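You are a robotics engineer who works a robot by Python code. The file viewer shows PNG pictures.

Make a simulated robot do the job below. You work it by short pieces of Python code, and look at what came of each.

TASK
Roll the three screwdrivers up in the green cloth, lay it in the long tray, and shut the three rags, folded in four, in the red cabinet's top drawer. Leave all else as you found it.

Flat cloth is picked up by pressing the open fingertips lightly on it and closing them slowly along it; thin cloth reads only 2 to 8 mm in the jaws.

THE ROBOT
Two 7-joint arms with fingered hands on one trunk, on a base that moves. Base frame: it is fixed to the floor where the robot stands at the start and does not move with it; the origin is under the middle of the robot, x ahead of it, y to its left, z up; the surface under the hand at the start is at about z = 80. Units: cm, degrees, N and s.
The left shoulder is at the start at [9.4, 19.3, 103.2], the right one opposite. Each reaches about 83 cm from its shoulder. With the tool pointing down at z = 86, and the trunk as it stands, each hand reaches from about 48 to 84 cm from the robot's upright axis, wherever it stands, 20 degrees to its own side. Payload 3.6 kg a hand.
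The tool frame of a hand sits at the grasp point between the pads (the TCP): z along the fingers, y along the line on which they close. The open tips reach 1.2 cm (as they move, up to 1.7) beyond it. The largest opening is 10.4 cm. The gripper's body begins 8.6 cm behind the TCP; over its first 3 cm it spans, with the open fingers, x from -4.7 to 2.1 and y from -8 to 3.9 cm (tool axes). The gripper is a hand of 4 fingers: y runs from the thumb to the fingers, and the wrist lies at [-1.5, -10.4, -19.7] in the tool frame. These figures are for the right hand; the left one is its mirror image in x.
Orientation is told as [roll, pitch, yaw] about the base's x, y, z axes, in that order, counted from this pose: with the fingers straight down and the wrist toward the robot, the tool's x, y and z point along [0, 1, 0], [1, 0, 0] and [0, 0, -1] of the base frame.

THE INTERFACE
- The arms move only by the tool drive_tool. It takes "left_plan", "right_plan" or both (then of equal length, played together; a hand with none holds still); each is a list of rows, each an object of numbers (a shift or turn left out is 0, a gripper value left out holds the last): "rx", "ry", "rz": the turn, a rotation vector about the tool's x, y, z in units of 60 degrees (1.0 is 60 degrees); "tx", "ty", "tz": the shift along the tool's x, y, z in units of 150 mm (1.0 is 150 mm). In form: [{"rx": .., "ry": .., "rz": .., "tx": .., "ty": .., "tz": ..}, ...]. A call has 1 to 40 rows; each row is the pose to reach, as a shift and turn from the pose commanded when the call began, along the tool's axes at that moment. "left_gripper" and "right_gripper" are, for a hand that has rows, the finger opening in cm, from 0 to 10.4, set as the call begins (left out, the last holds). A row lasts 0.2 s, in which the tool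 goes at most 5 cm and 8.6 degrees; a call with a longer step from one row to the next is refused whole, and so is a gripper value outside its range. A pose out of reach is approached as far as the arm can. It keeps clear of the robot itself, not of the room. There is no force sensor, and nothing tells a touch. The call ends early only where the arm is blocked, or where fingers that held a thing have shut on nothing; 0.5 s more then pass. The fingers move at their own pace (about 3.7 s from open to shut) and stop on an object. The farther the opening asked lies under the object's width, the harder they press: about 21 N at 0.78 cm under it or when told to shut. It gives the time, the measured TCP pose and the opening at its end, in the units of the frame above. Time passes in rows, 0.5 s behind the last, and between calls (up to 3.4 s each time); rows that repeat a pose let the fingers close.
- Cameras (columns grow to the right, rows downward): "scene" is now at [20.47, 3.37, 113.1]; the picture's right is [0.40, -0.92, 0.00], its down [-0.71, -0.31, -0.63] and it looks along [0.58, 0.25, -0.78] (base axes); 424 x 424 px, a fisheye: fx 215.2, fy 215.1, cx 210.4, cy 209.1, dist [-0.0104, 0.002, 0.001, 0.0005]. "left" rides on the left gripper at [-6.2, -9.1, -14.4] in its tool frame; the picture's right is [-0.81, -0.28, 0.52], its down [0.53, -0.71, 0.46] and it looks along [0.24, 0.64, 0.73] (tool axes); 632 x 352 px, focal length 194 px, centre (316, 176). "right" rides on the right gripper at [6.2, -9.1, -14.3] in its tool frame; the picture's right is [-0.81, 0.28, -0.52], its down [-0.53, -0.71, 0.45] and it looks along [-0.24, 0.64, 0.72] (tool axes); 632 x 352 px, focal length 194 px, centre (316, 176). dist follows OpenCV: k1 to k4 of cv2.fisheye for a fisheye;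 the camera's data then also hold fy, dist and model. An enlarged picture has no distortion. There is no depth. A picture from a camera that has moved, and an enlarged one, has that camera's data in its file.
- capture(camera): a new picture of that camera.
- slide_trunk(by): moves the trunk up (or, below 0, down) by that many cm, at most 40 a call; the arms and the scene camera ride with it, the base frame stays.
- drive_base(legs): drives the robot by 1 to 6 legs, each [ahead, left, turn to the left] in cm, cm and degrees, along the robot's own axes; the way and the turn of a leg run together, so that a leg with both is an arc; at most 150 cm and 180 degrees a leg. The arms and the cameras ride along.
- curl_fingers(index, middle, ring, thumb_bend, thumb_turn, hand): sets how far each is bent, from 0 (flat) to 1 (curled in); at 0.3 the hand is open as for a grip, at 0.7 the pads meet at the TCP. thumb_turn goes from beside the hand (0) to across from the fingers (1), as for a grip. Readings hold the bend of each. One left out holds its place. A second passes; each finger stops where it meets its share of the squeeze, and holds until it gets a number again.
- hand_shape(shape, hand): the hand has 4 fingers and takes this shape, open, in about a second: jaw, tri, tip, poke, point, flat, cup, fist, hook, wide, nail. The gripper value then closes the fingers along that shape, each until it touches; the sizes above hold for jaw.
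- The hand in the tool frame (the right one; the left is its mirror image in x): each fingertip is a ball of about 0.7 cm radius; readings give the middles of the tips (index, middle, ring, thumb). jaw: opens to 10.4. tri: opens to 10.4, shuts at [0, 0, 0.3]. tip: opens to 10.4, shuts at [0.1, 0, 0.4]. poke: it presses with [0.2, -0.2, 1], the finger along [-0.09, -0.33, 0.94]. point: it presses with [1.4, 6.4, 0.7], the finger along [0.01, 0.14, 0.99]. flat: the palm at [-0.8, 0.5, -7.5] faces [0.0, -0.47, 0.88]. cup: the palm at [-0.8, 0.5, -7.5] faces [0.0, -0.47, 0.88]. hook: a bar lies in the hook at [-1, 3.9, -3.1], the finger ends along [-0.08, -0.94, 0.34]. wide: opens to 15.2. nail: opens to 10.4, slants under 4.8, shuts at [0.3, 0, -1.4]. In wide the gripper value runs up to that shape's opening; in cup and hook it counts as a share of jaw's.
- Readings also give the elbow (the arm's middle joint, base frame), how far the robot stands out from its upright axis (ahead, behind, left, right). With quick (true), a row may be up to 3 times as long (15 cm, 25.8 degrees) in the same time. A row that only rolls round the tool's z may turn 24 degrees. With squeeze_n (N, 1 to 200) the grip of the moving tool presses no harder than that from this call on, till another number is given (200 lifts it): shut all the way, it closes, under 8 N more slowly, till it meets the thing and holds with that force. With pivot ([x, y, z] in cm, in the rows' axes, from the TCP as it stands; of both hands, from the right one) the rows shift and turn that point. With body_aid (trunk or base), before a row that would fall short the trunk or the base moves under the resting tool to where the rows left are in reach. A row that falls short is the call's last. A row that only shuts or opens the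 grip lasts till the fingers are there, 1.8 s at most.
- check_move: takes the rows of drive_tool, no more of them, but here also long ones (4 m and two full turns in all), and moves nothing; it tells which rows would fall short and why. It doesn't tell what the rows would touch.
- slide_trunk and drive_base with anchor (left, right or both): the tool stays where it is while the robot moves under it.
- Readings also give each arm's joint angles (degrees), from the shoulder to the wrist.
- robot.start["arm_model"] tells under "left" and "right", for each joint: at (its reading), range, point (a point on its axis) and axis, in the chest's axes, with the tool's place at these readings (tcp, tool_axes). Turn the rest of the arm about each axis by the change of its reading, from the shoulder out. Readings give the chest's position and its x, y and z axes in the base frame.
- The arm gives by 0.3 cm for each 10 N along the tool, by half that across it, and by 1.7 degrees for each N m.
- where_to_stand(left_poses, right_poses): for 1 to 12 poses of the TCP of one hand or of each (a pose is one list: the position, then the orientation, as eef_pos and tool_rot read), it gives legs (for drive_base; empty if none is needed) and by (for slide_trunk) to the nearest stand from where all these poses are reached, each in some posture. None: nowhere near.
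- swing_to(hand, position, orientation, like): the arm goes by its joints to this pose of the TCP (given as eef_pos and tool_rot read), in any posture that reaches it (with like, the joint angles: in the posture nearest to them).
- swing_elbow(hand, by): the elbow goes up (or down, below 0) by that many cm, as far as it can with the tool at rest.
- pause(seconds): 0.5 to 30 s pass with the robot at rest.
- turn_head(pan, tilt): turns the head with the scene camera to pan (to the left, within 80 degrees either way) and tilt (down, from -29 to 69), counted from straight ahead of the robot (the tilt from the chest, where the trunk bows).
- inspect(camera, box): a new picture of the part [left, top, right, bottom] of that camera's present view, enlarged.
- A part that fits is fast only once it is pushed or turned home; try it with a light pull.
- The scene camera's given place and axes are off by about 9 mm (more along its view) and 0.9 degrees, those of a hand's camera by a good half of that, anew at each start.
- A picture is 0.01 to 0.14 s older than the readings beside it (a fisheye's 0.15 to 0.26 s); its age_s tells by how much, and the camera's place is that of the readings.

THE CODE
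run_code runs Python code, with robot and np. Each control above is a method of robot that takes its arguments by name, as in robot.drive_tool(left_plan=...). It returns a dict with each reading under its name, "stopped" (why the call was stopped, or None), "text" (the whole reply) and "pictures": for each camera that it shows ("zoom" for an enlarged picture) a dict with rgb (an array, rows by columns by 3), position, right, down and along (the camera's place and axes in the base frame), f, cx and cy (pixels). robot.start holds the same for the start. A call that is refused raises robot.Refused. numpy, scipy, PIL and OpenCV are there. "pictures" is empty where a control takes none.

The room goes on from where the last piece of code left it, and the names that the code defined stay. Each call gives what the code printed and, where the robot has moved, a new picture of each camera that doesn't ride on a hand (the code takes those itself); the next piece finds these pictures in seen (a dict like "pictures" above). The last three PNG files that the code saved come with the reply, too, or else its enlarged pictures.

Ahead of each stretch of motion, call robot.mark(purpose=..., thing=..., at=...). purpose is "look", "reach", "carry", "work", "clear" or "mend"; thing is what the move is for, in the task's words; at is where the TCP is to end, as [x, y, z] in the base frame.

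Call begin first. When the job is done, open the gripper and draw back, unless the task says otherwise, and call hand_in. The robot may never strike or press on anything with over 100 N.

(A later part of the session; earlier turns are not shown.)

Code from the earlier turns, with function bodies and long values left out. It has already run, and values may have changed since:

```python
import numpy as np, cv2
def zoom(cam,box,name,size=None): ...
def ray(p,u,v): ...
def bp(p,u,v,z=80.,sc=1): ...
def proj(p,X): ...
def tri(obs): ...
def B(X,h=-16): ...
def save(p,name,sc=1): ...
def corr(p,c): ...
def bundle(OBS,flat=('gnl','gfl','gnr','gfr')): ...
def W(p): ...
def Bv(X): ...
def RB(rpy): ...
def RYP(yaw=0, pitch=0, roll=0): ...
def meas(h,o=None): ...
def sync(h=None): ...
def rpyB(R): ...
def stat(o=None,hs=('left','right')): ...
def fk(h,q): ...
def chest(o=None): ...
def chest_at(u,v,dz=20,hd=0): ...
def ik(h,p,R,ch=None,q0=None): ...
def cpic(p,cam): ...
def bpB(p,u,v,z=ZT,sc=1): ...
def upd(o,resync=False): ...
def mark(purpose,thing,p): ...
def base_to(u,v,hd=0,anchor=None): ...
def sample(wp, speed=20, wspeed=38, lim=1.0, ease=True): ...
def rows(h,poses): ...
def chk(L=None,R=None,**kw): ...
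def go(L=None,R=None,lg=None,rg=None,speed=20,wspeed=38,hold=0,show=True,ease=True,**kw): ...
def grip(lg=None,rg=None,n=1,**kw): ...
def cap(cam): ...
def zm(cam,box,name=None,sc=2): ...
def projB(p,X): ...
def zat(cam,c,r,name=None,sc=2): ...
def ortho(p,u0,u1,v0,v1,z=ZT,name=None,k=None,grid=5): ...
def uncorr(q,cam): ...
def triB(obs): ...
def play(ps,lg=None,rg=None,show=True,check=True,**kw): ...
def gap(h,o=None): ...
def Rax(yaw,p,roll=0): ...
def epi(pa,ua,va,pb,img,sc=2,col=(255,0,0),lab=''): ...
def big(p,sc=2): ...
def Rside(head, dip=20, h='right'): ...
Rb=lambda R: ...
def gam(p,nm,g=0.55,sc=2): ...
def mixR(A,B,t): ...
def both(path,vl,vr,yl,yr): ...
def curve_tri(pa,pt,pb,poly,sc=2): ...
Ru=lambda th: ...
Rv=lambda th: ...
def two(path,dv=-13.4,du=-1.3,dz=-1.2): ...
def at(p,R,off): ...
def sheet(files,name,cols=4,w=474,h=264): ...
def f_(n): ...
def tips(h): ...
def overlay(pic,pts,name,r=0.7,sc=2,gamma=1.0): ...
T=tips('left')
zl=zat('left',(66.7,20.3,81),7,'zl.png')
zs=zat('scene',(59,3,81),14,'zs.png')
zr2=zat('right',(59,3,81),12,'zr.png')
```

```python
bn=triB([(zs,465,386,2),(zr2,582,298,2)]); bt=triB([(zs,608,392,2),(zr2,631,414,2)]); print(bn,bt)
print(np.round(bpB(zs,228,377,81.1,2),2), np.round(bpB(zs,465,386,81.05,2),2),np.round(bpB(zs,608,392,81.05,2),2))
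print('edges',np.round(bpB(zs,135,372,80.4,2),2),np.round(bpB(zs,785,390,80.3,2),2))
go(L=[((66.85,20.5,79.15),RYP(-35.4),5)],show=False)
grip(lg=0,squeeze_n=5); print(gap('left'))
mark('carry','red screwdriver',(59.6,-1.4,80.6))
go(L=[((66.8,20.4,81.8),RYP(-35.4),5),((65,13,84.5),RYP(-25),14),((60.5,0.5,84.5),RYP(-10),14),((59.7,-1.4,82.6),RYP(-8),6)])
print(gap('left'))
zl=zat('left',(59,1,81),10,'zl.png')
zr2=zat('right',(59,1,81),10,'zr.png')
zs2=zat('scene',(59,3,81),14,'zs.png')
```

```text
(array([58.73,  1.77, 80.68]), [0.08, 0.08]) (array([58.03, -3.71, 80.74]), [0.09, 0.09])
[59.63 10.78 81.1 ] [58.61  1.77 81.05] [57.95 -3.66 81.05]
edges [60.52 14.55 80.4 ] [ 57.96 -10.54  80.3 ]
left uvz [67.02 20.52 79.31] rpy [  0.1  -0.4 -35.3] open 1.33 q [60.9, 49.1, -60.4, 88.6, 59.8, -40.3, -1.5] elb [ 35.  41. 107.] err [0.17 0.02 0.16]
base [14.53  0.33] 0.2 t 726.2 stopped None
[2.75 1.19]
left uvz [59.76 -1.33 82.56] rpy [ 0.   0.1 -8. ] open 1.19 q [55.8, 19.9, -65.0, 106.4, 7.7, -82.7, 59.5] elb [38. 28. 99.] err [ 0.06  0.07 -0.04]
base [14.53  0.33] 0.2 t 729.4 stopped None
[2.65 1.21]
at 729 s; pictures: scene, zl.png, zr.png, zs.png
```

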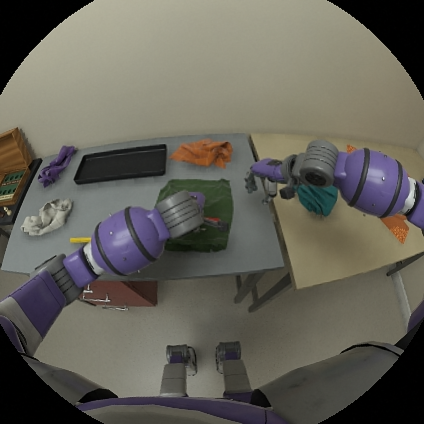

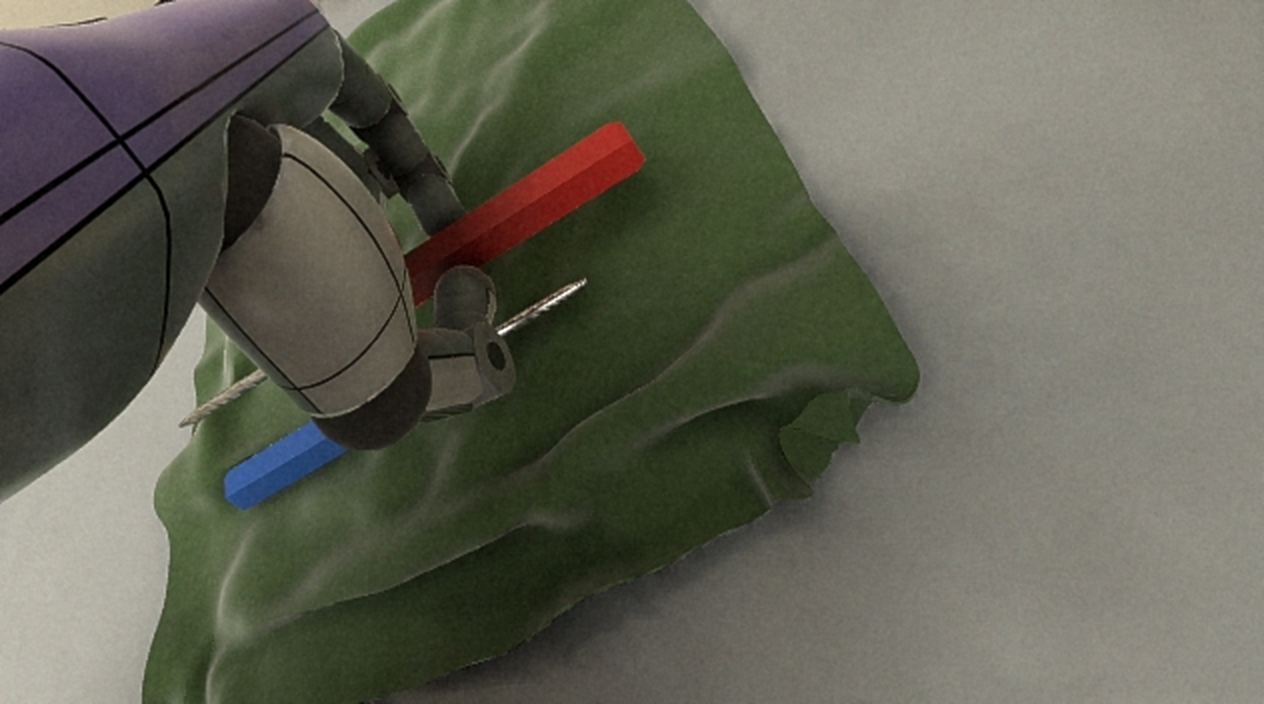

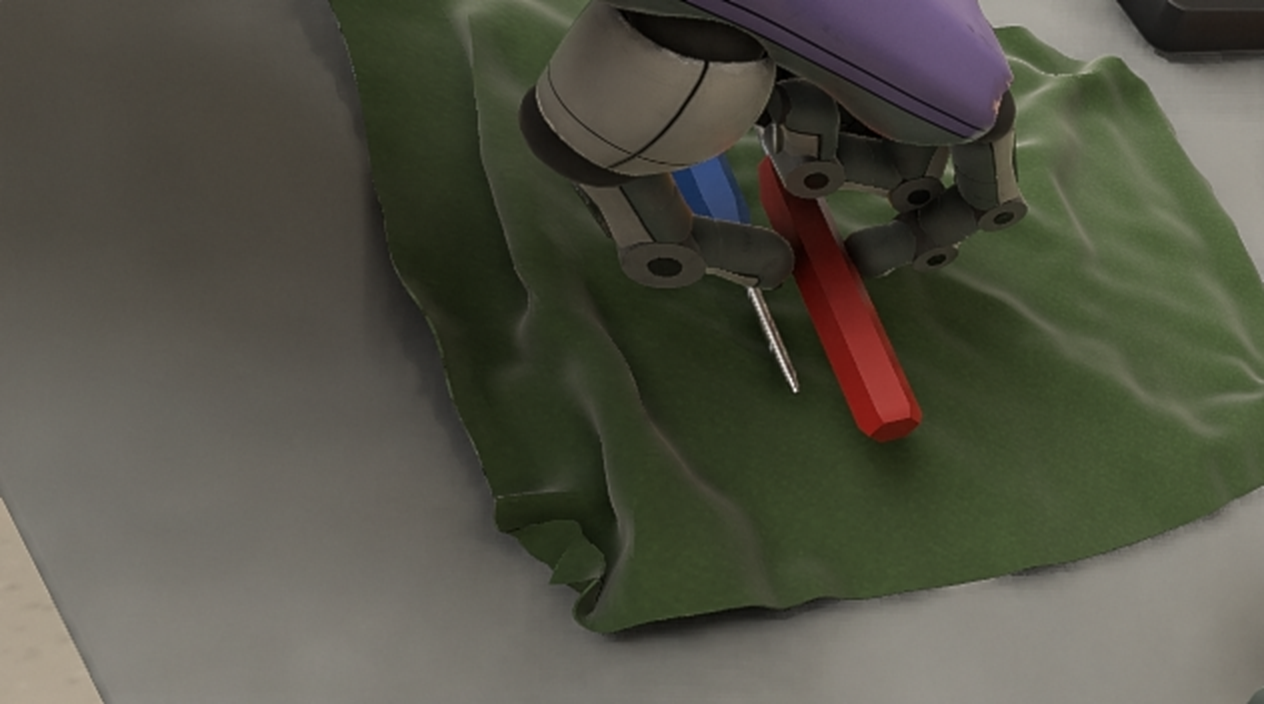

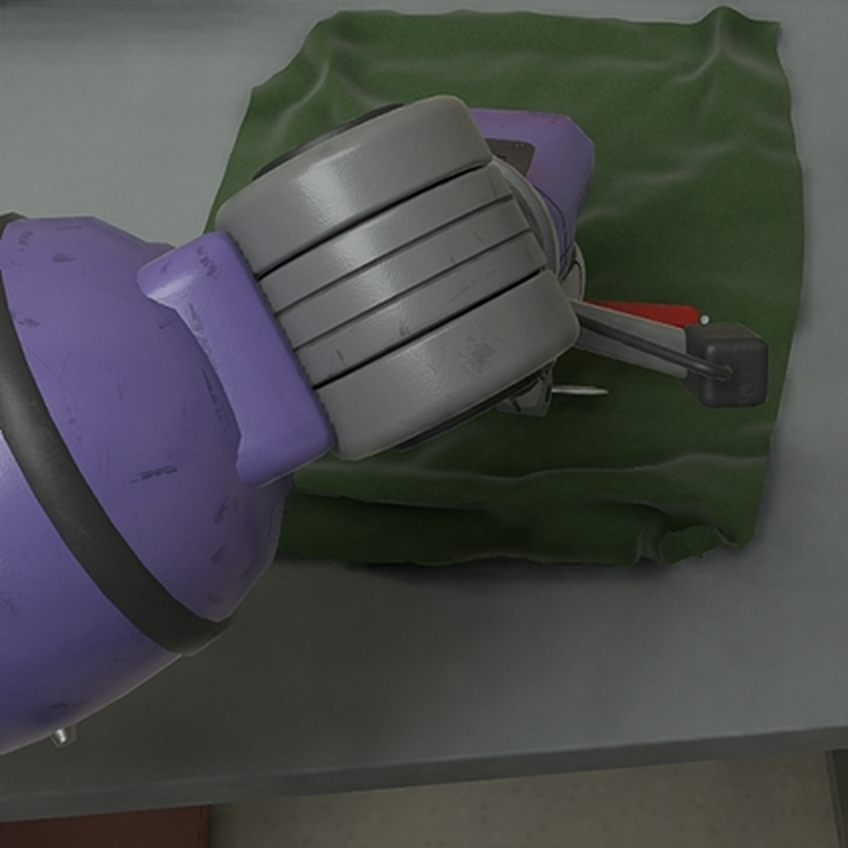

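```python
rb=triB([(zl,632,138,2),(zr2,890,424,2)]); print('red butt',rb)
print('blue tip',triB([(zl,585,282,2),(zr2,797,391,2)]), np.round(bpB(zl,585,282,81.0,2),2),'butt',np.round(bpB(zl,232,490,81.1,2),2))
for z in (83.8,84.2,84.6,85): print(z,'red tip',np.round(bpB(zl,182,425,z,2),2),'butt',np.round(bpB(zl,632,138,z,2),2))
print(np.round(tips('left'),2))
```

```text
red butt (array([58.4 , -7.41, 84.62]), [0.03, 0.03])
blue tip (array([57.87, -3.97, 81.25]), [0.03, 0.03]) [58.03 -3.92 81.  ] butt [59.76 10.47 81.1 ]
83.8 red tip [61.18  9.42 83.8 ] butt [59.04 -7.47 83.8 ]
84.2 red tip [60.82  8.93 84.2 ] butt [58.74 -7.43 84.2 ]
84.6 red tip [60.46  8.44 84.6 ] butt [58.45 -7.39 84.6 ]
85 red tip [60.1   7.95 85.  ] butt [58.16 -7.36 85.  ]
[[60.9  -1.78 83.93]
 [59.64 -0.47 88.33]
 [59.74  1.23 88.93]
 [58.28 -1.38 84.06]]
at 729 s; pictures: none, as the robot has not moved
```

```python
go(L=[((60.1,-1.2,80.55),RYP(-6),4)],show=False)
go(L=[((60.1,-1.2,80.55),RYP(-6))],lg=2.7,squeeze_n=200,hold=3,show=False)
mark('reach','yellow screwdriver',(56.3,34.7,79.15))
go(L=[((60.1,-1.1,83.2),RYP(-6),8),((58.5,16,86),RYP(-3)),((56.3,34.7,83.5),RYP(0.5),16),((56.3,34.7,81.3),RYP(0.5),6)])
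T=tips('left')
zl=zat('left',(56.3,34,81),7,'zl.png'); overlay(zl,[T[0]-[0,0,2.1],T[3]-[0,0,2.1],(56.3,34.4,80.92)],'zl.png')
zs=zat('scene',(59,2,81),14,'zs.png')
zr2=zat('right',(59,2,81),10,'zr.png')
```

```text
left uvz [56.32 34.77 81.23] rpy [ 0.1 -0.2  0.4] open 2.73 q [34.2, 76.1, -47.2, 112.9, 26.9, -39.6, 58.9] elb [ 24.  49. 114.] err [ 0.02  0.07 -0.07]
base [14.53  0.33] 0.2 t 736.2 stopped None
at 736 s; pictures: scene, zl.png, zs.png, zr.png
```

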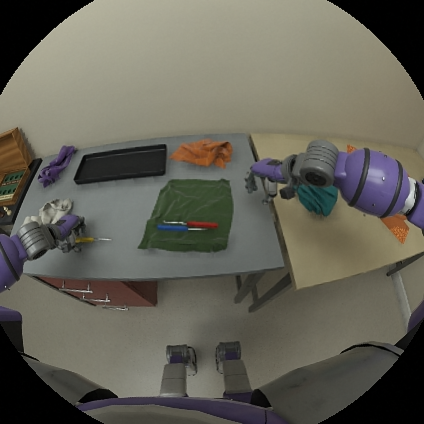

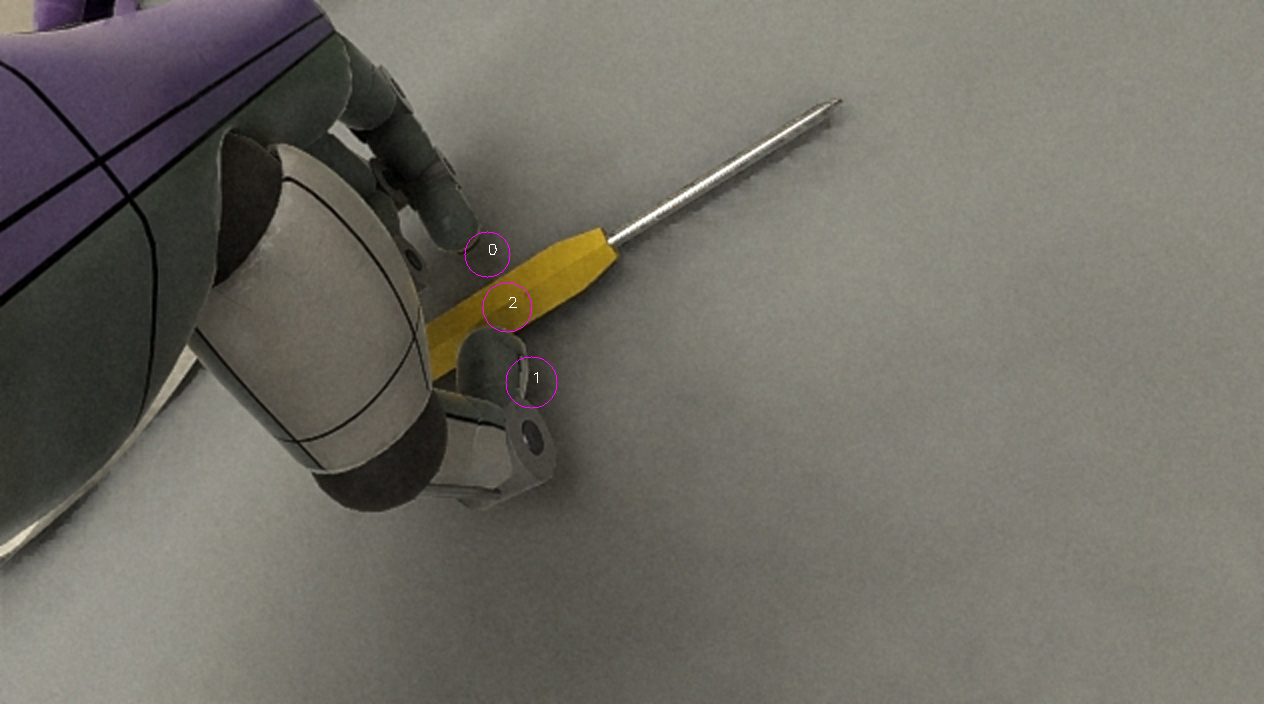

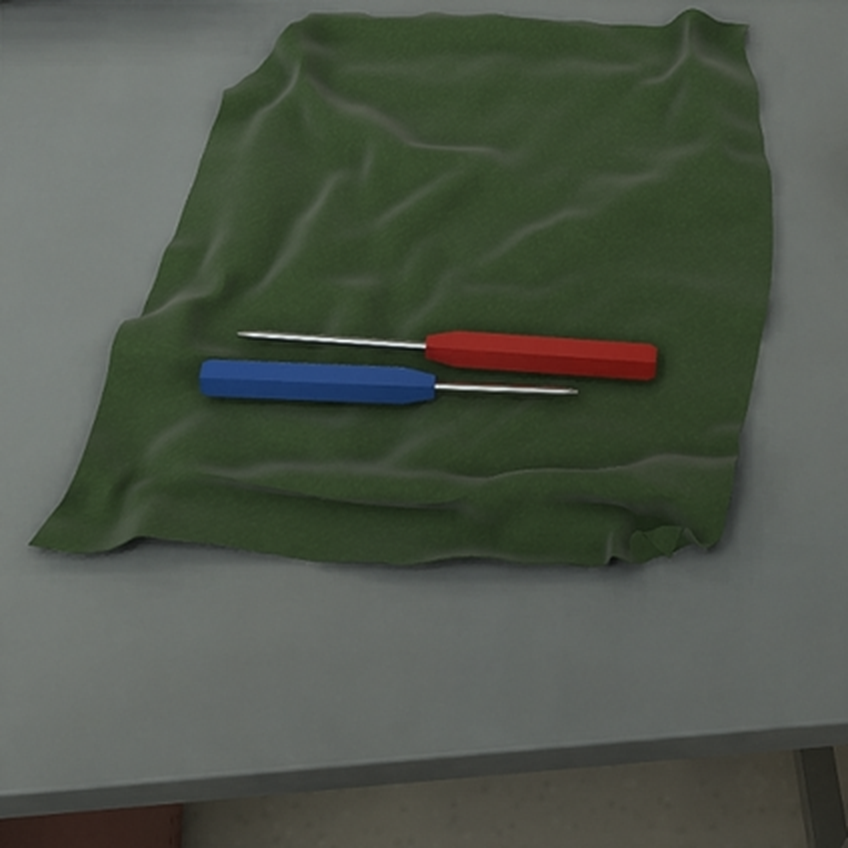

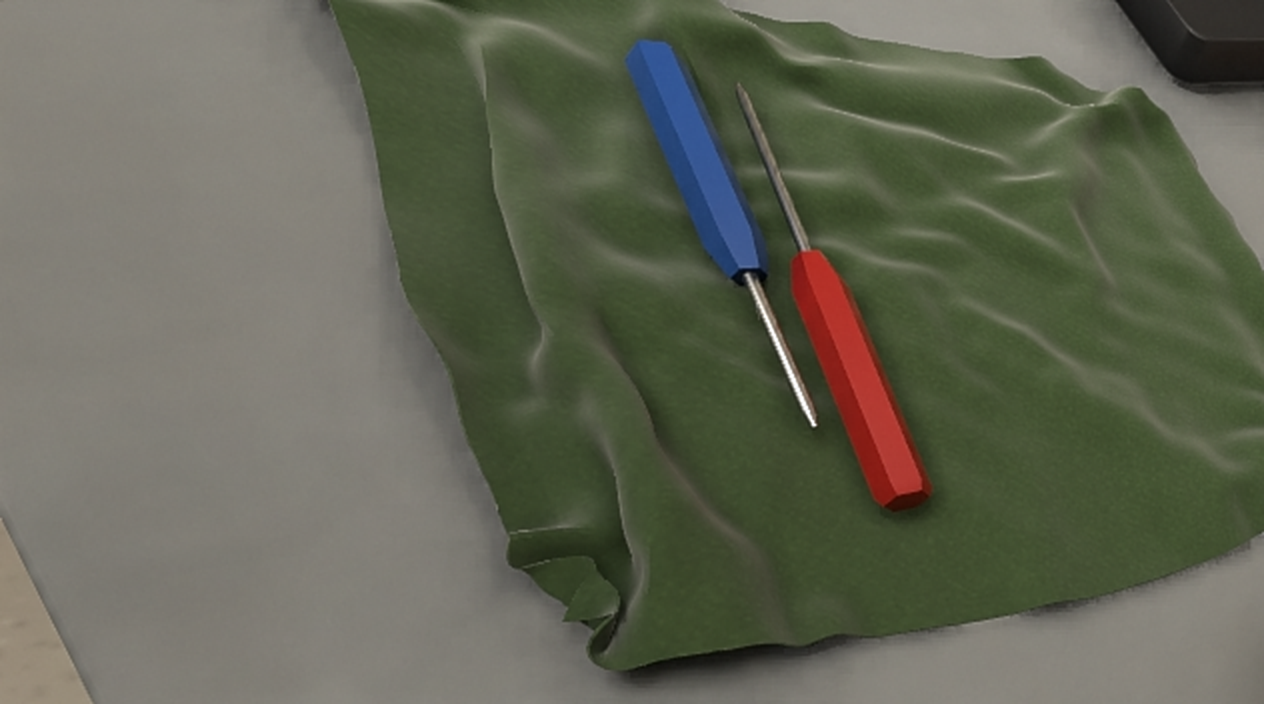

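```python
print('red neck',triB([(zs,427,346,2),(zr2,806,254,2)]),'tip',triB([(zs,238,334,2),(zr2,739,85,2)]))
go(L=[((56.3,34.7,79.15),RYP(0.5),5)],show=False)
grip(lg=0,squeeze_n=5); print(gap('left'))
mark('carry','yellow screwdriver',(62.1,5,81.1))
go(L=[((56.4,34.5,81.8),RYP(0.5),5),((58,26,84.5),RYP(-2),15),((61.8,8,84.5),RYP(-6),15),((62.2,5.0,82.4),RYP(-7),6)])
print(gap('left'))
zl=zat('left',(61,2,81),10,'zl.png')
zr2=zat('right',(61,2,81),10,'zr.png')
```

```text
red neck (array([60.42,  2.03, 81.02]), [0.05, 0.05]) tip (array([61.72,  9.49, 80.64]), [0.06, 0.06])
left uvz [56.39 34.76 79.3 ] rpy [ 0.1 -0.4  0.4] open 1.28 q [33.2, 73.4, -47.5, 109.9, 24.4, -38.0, 59.0] elb [ 24.  49. 113.] err [0.09 0.06 0.15]
base [14.52  0.33] 0.2 t 738.6 stopped None
[2.73 1.07]
left uvz [62.28  5.02 82.38] rpy [ 0.   0.1 -6.8] open 1.22 q [55.2, 28.3, -60.0, 107.3, 12.7, -77.1, 55.8] elb [ 37.  32. 100.] err [ 0.08  0.02 -0.02]
base [14.53  0.33] 0.2 t 742.2 stopped None
[2.75 1.21]
at 742 s; pictures: scene, zl.png, zr.png
```

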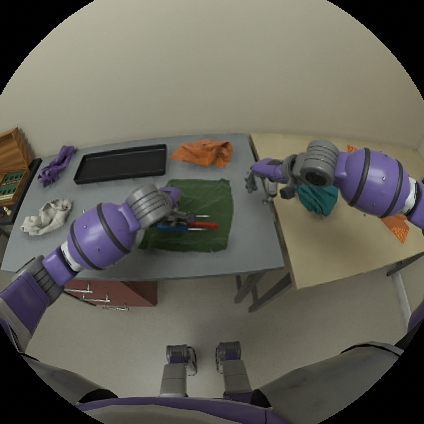

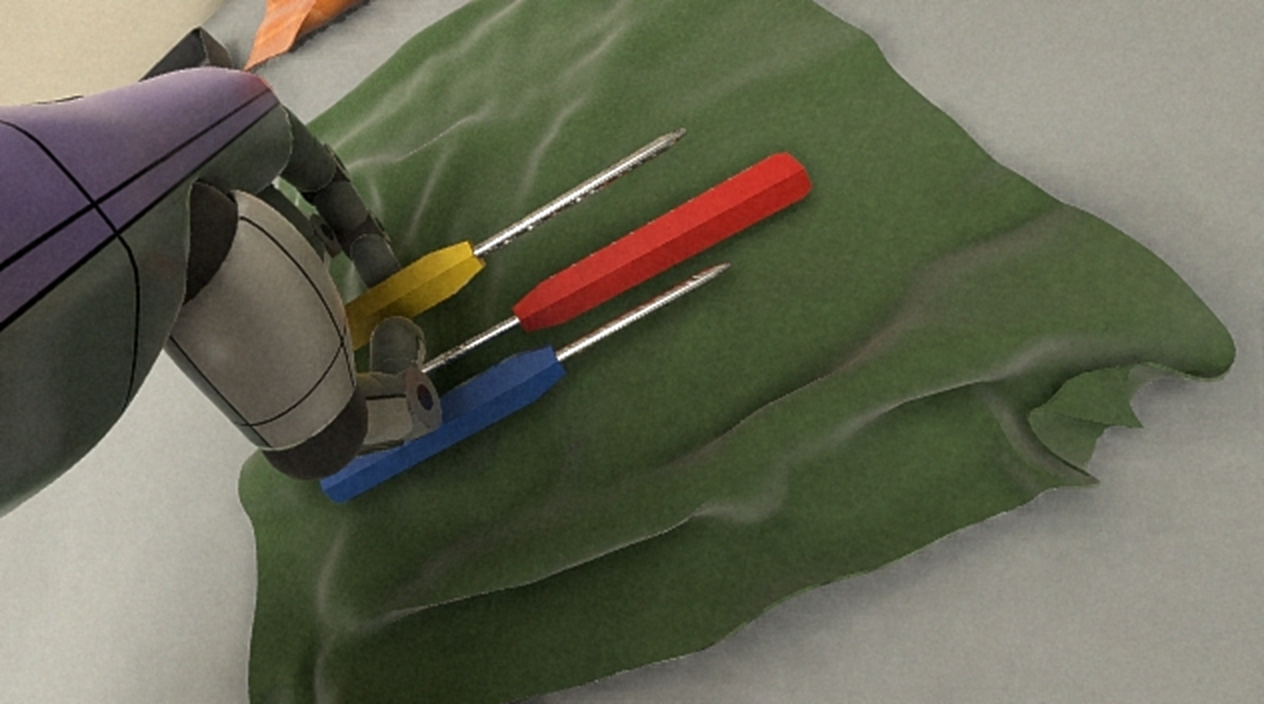

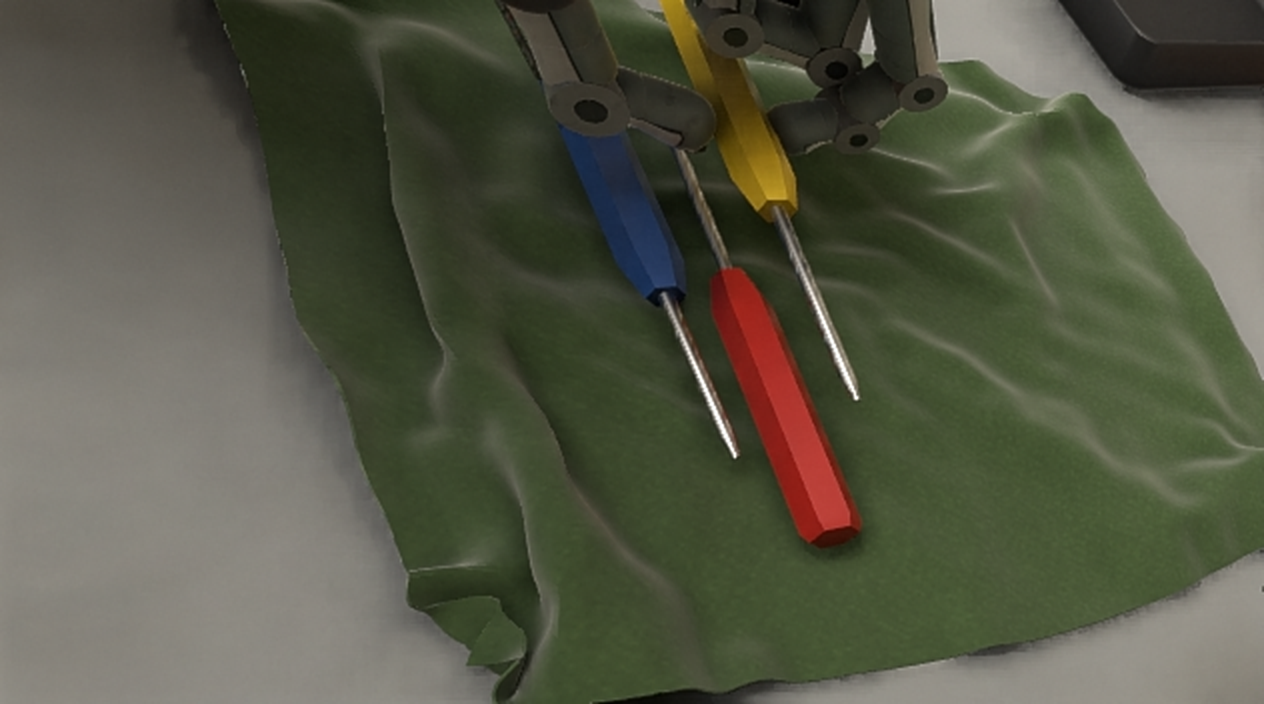

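```python
stat()
for nm,a,b in [('y neck',(476,251),(778,210)),('y tip',(685,131),(857,399)),('r neck',(519,319),(726,270)),('r butt',(800,170),(833,533)),('b neck',(558,357),(666,294)),('b tip',(730,265),(737,458))]:
    print(nm,triB([(zl,*a,2),(zr2,*b,2)]))
```

```text
left uvz [62.28  5.02 82.38] rpy [ 0.   0.1 -6.8] open 1.22 q [55.2, 28.3, -60.0, 107.3, 12.7, -77.1, 55.8] elb [ 37.  32. 100.] err [ 0.08  0.02 -0.02]
right uvz [ 62.   -17.86  90.97] rpy [-0.1 -0.3 29.9] open 3.36 q [87.3, 63.7, -84.4, 116.9, 52.5, -47.2, 33.7] elb [ 35. -46. 116.] err [-0.    0.14 -0.03]
base [14.53  0.33] 0.2 t 742.2 stopped None
y neck (array([61.29,  1.35, 84.24]), [0.06, 0.06])
y tip (array([60.3 , -4.89, 84.21]), [0.06, 0.06])
r neck (array([60.23,  1.74, 81.49]), [0.03, 0.03])
r butt (array([58.98, -7.01, 81.31]), [0.05, 0.05])
b neck (array([58.57,  1.43, 81.25]), [0.06, 0.06])
b tip (array([57.99, -3.93, 81.04]), [0.07, 0.07])
at 742 s; pictures: none, as the robot has not moved
```

```python
go(L=[((62.42,5.15,81.1),RYP(-7),4)],show=False)
go(L=[((62.42,5.15,81.1),RYP(-7))],lg=2.7,squeeze_n=200,hold=3,show=False)
mark('reach','green cloth',(54,13,86))
go(L=[((62.4,5.3,84),RYP(-8),8),((58,12,88),RYP(-45)),((54,17,88),RYP(-78))],R=[((61,-17.5,90.7),RYP(34)),((56,-15,89),RYP(58)),((52,-12,88),RYP(80))])
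upd(robot.hand_shape(shape='tri',hand='left'))
zs=zat('scene',(58,2,81),16,'zs.png')
zl=zat('left',(54,11,81),8,'zl.png')
zr2=zat('right',(52,-6,81),7,'zr.png')
```

```text
left uvz [54.07 17.03 88.03] rpy [  0.1  -0.3 -78. ] open 2.73 q [65.0, 63.9, -62.4, 113.7, 89.6, -52.9, -41.0] elb [ 32.  46. 112.] err [0.07 0.03 0.03]
right uvz [ 51.97 -11.88  87.92] rpy [ 0.2  0.2 80.2] open 3.36 q [89.0, 61.5, -93.0, 118.9, 86.4, -41.6, -29.5] elb [ 36. -45. 116.] err [-0.03  0.12 -0.08]
base [14.53  0.33] 0.2 t 748.2 stopped None
at 749 s; pictures: scene, zs.png, zl.png, zr.png
```

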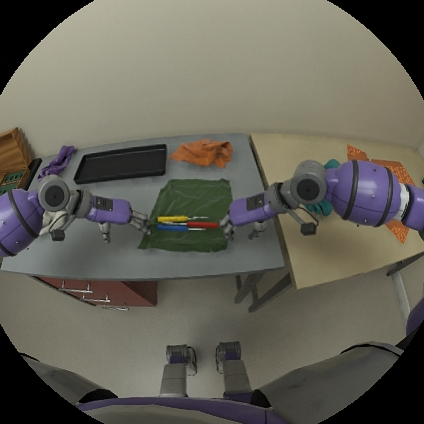

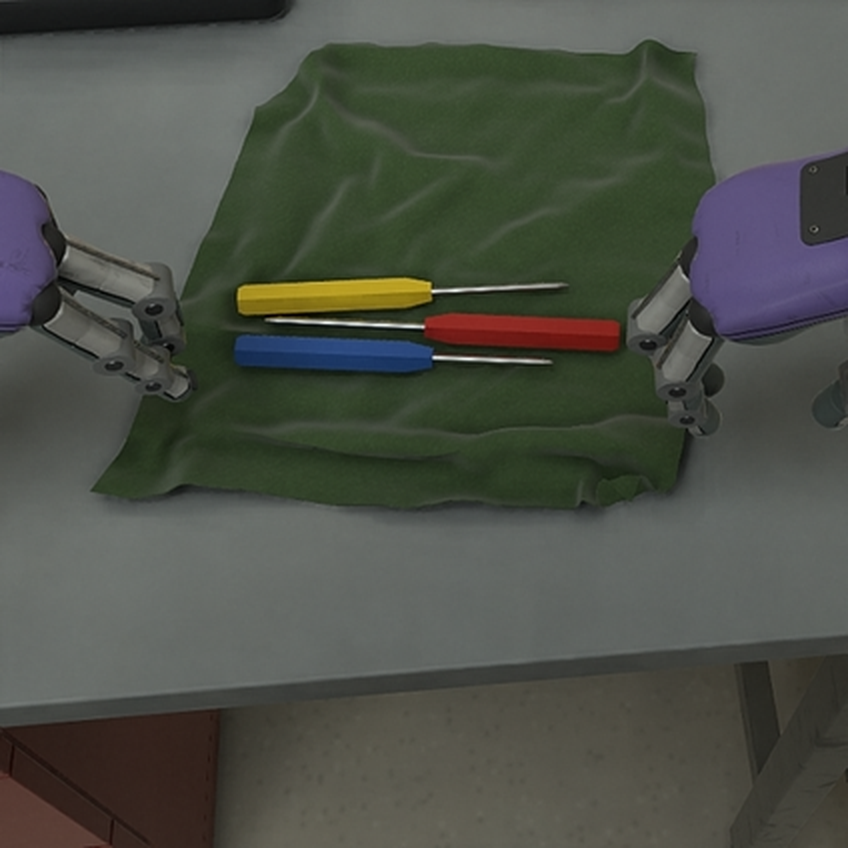

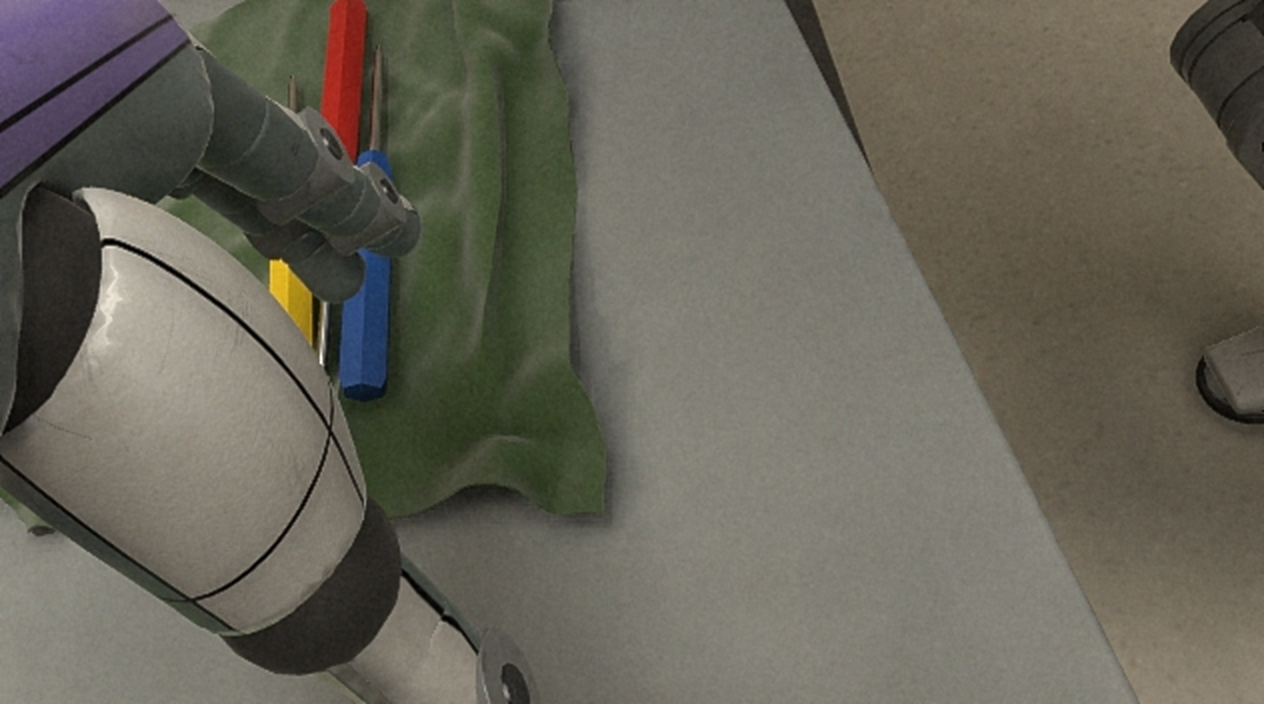

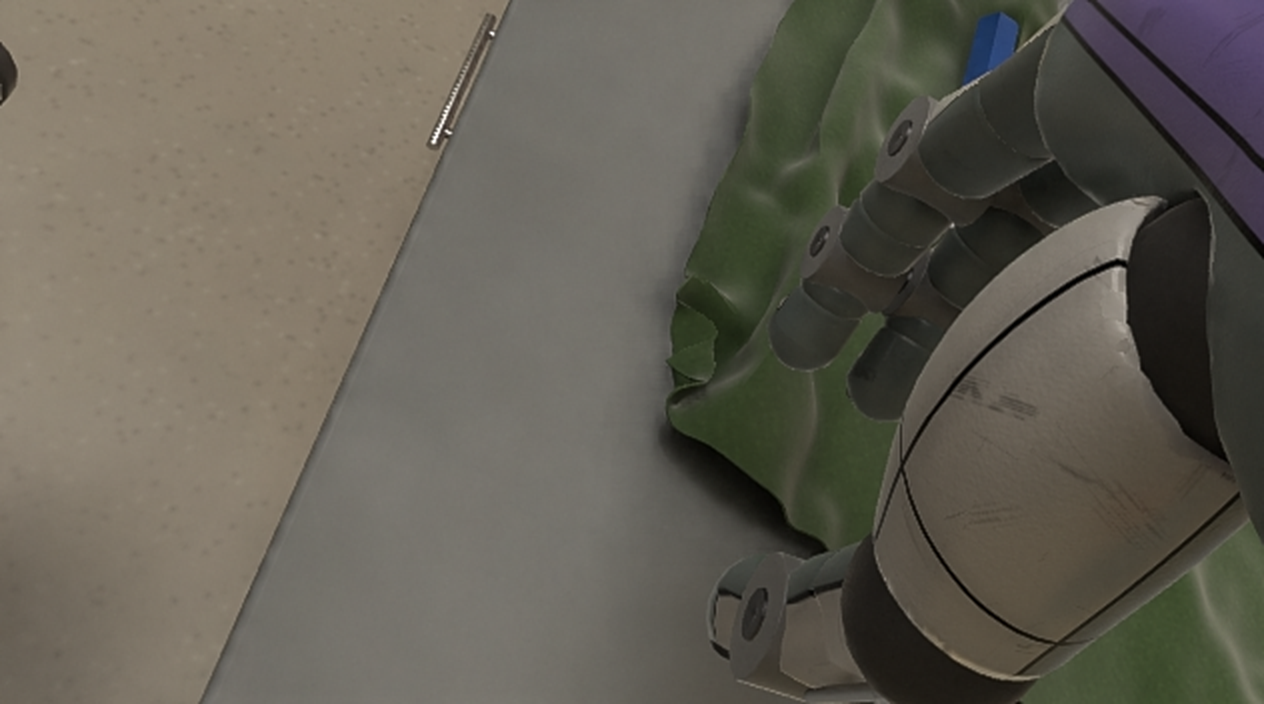

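```python
for nm,p in [('y butt',(237,300)),('y neck',(432,291)),('y tip',(569,286)),('r neck',(426,327)),('r butt',(620,336)),('r tip',(265,321)),('b butt',(234,352)),('b neck',(432,357)),('b tip',(552,362))]:
    print(nm,np.round(bpB(zs,*p,81.05,2),2))
ortho(zs,48,68,-14,20,z=80.5,name='o1.png',grid=2)
print(np.round(tips('right')-meas('right')[0],2))
```

```text
y butt [62.37 10.84 81.05]
y neck [62.22  1.73 81.05]
y tip [62.03 -4.73 81.05]
r neck [60.27  2.05 81.05]
r butt [59.15 -6.87 81.05]
r tip [61.13  9.48 81.05]
b butt [59.57 10.8  81.05]
b neck [58.66  1.8  81.05]
b tip [58.01 -3.65 81.05]
[[-0.49  2.52 -0.46]
 [ 1.33  2.13 -0.46]
 [ 2.4  -1.05  5.5 ]
 [-0.48 -2.46 -0.33]]
at 749 s; pictures: o1.png
```

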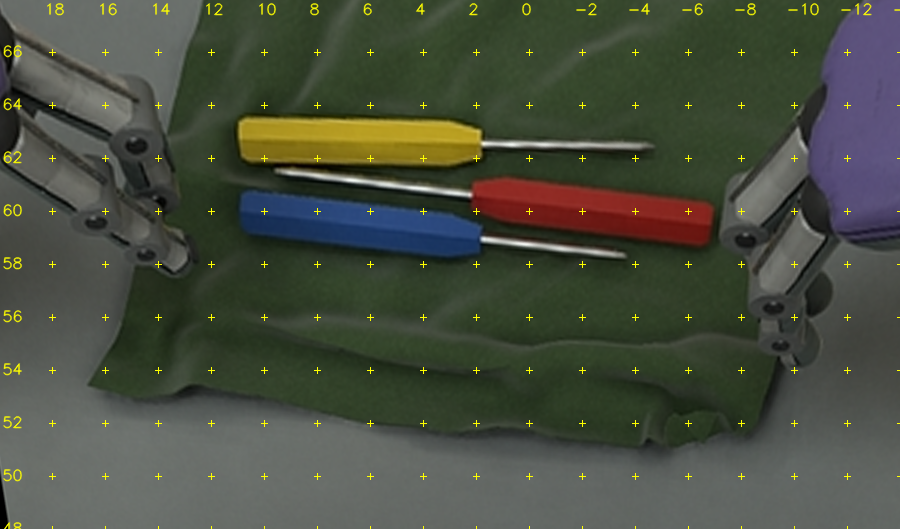

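```python
mark('work','yellow screwdriver',(62.4,-4.3,81.7))
go(R=[((62,-6,86),RYP(80)),((64.1,-4.3,83.5),RYP(80),10),((64.1,-4.3,81.7),RYP(80),6),((62.4,-4.3,81.7),RYP(80),3)],show=False)
mark('reach','green cloth',(52.5,-5.8,81))
go(R=[((63,-4.4,84.5),RYP(80),8),((55,-5.6,85),RYP(82),14),((52.5,-5.8,82.6),RYP(83),7)],
   L=[((54.1,16,87),RYP(-80)),((54.2,13.5,85),RYP(-86)),((54.2,13.0,82.2),RYP(-88))],lg=3.2,rg=3.2)
zs=zat('scene',(58,2,81),16,'zs.png')
zl=zat('left',(55,11,81),8,'zl.png')
zr2=zat('right',(53,-5,81),7,'zr.png')
```

```text
left uvz [54.23 13.02 82.17] rpy [ -0.1  -0.3 -88. ] open 3.04 q [63.3, 52.6, -66.0, 103.8, 87.9, -54.4, -52.1] elb [ 34.  43. 108.] err [ 0.03  0.02 -0.03]
right uvz [52.51 -5.64 82.52] rpy [-0.   0.1 82.8] open 3.25 q [85.6, 48.0, -97.4, 110.5, 77.4, -36.9, -23.6] elb [ 40. -40. 113.] err [ 0.01  0.16 -0.08]
base [14.53  0.33] 0.2 t 754.2 stopped None
at 754 s; pictures: scene, zs.png, zl.png, zr.png
```

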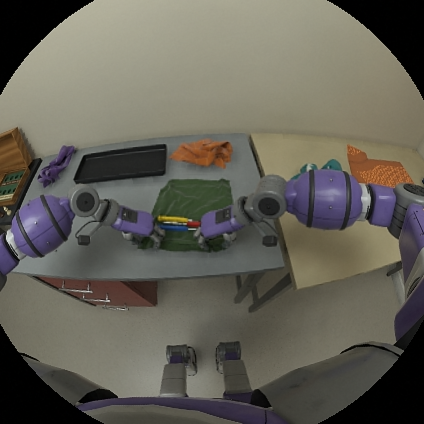

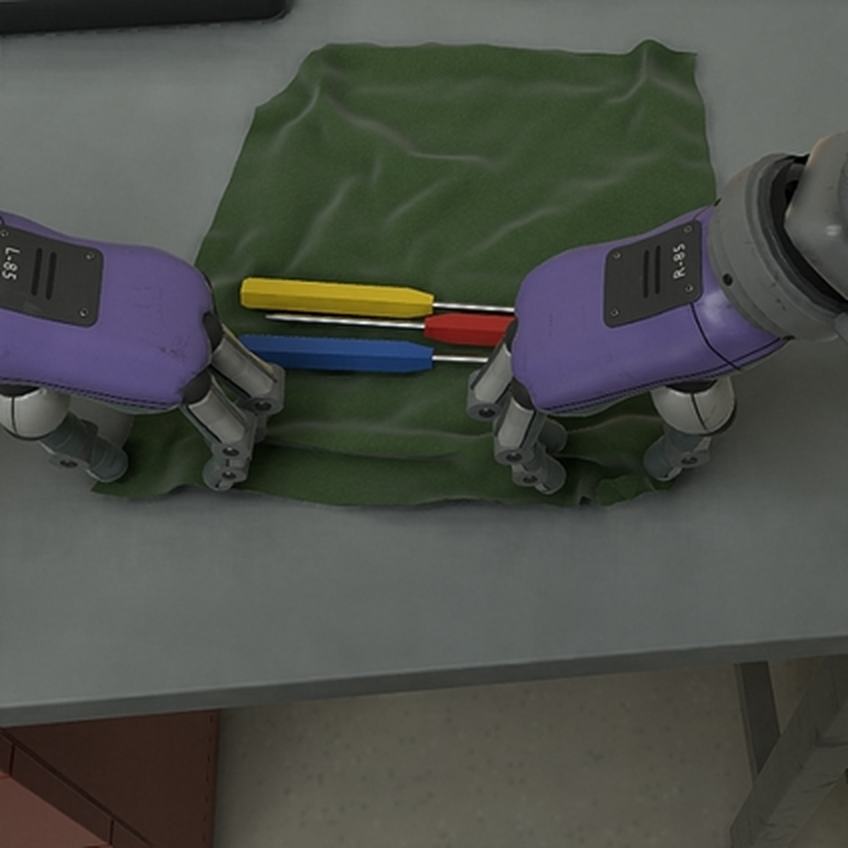

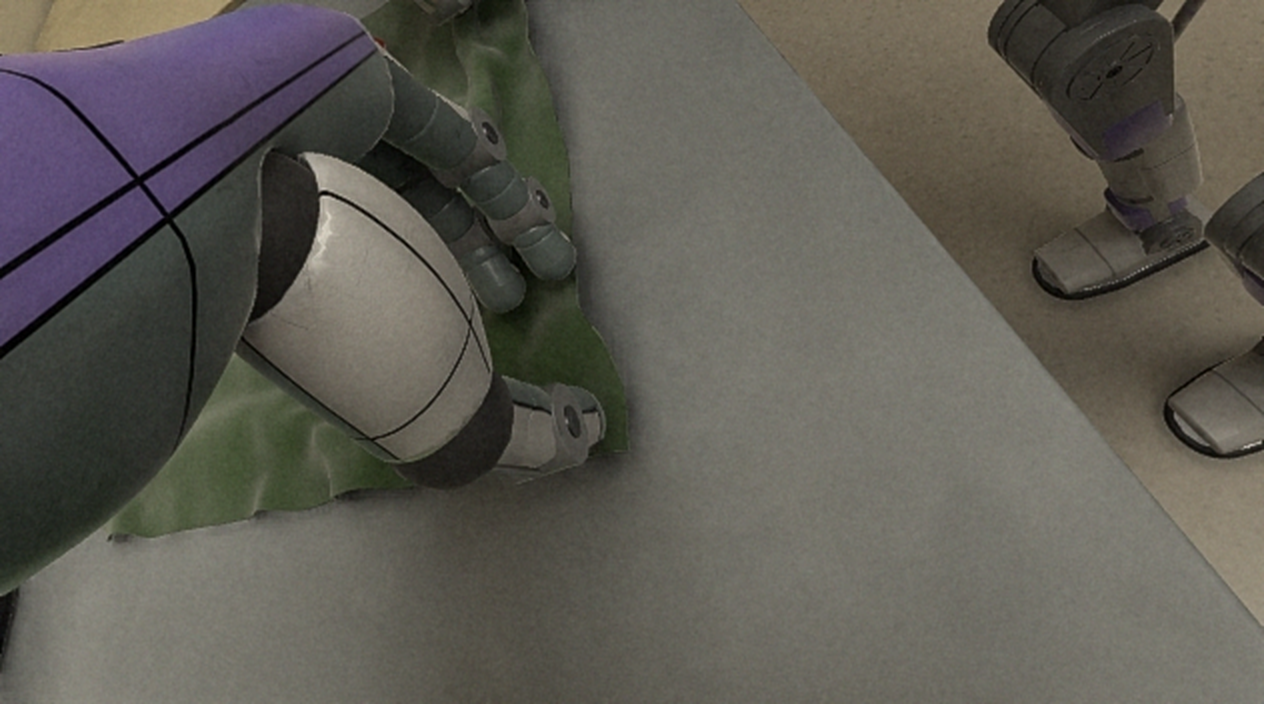

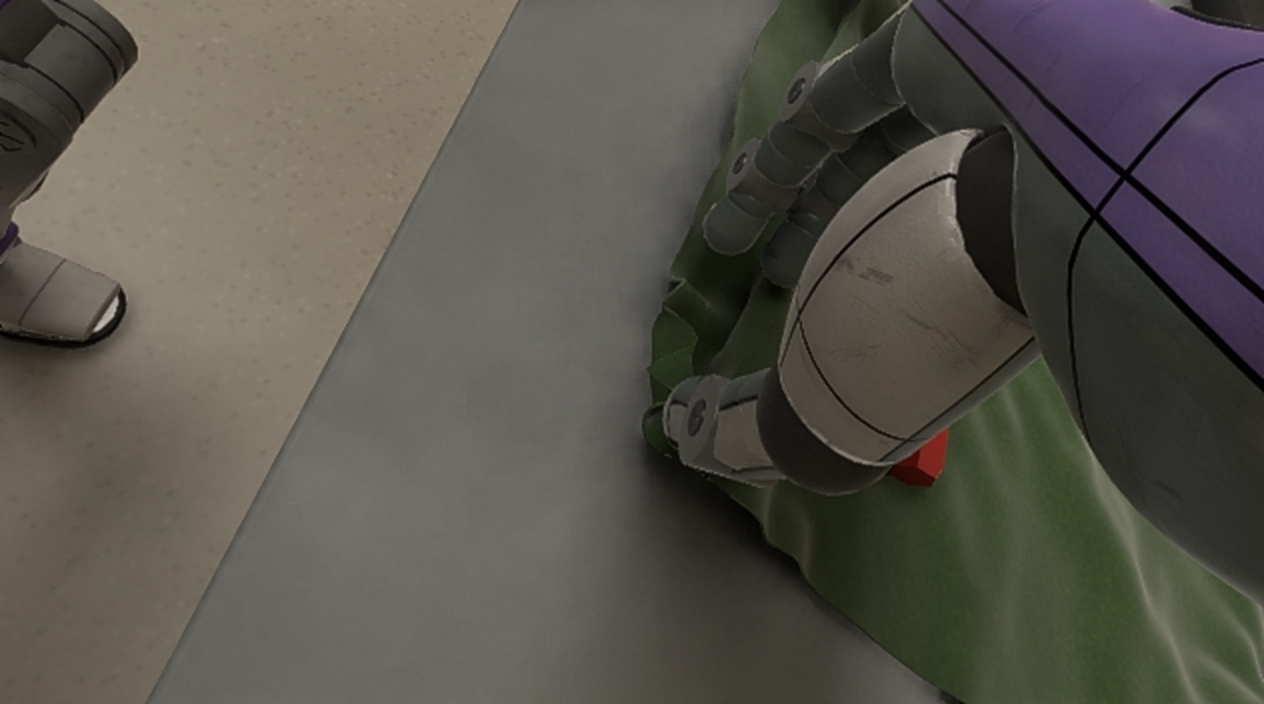

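```python
go(L=[((54.35,13.0,80.95),RYP(-88),3)],R=[((52.5,-5.9,80.95),RYP(83),3)],show=False)
go(L=[((54.35,12.3,80.95),RYP(-88),0.7)],R=[((52.55,-5.2,80.95),RYP(83),0.7)],lg=0,rg=0,squeeze_n=18,hold=4,show=False)
print(gap('left'),gap('right'))
mark('work','green cloth',(64,11.2,82.4))
go(L=[((55.3,12.2,84),Rv(6)@RYP(-90),6),((57.8,11.9,85.8),Rv(16)@RYP(-92),7)],R=[((53.4,-5.3,84),Rv(6)@RYP(83),6),((55.9,-5.6,85.8),Rv(16)@RYP(83),7)])
print(gap('left'),gap('right'))
zs=zat('scene',(58,2,81),16,'zs.png')
zl=zat('left',(58,7,82),10,'zl.png')
zr2=zat('right',(56,-2,82),9,'zr.png')
```

```text
[ 0.68 -1.28] [1.33 0.82]
left uvz [57.88 11.99 85.79] rpy [-16.1  -0.7 -91.8] open 0.0 q [73.6, 39.6, -64.8, 81.4, 102.2, -76.3, -56.9] elb [ 41.  37. 108.] err [ 0.08  0.09 -0.01]
right uvz [55.82 -5.43 85.77] rpy [16.   1.9 83.2] open 0.12 q [89.1, 40.3, -91.7, 92.3, 107.0, -53.3, -39.0] elb [ 43. -37. 113.] err [-0.08  0.17 -0.03]
base [14.52  0.33] 0.2 t 761.1 stopped None
[ 0.83 -1.03] [1.29 0.61]
at 763 s; pictures: scene, zs.png, zl.png, zr.png
```

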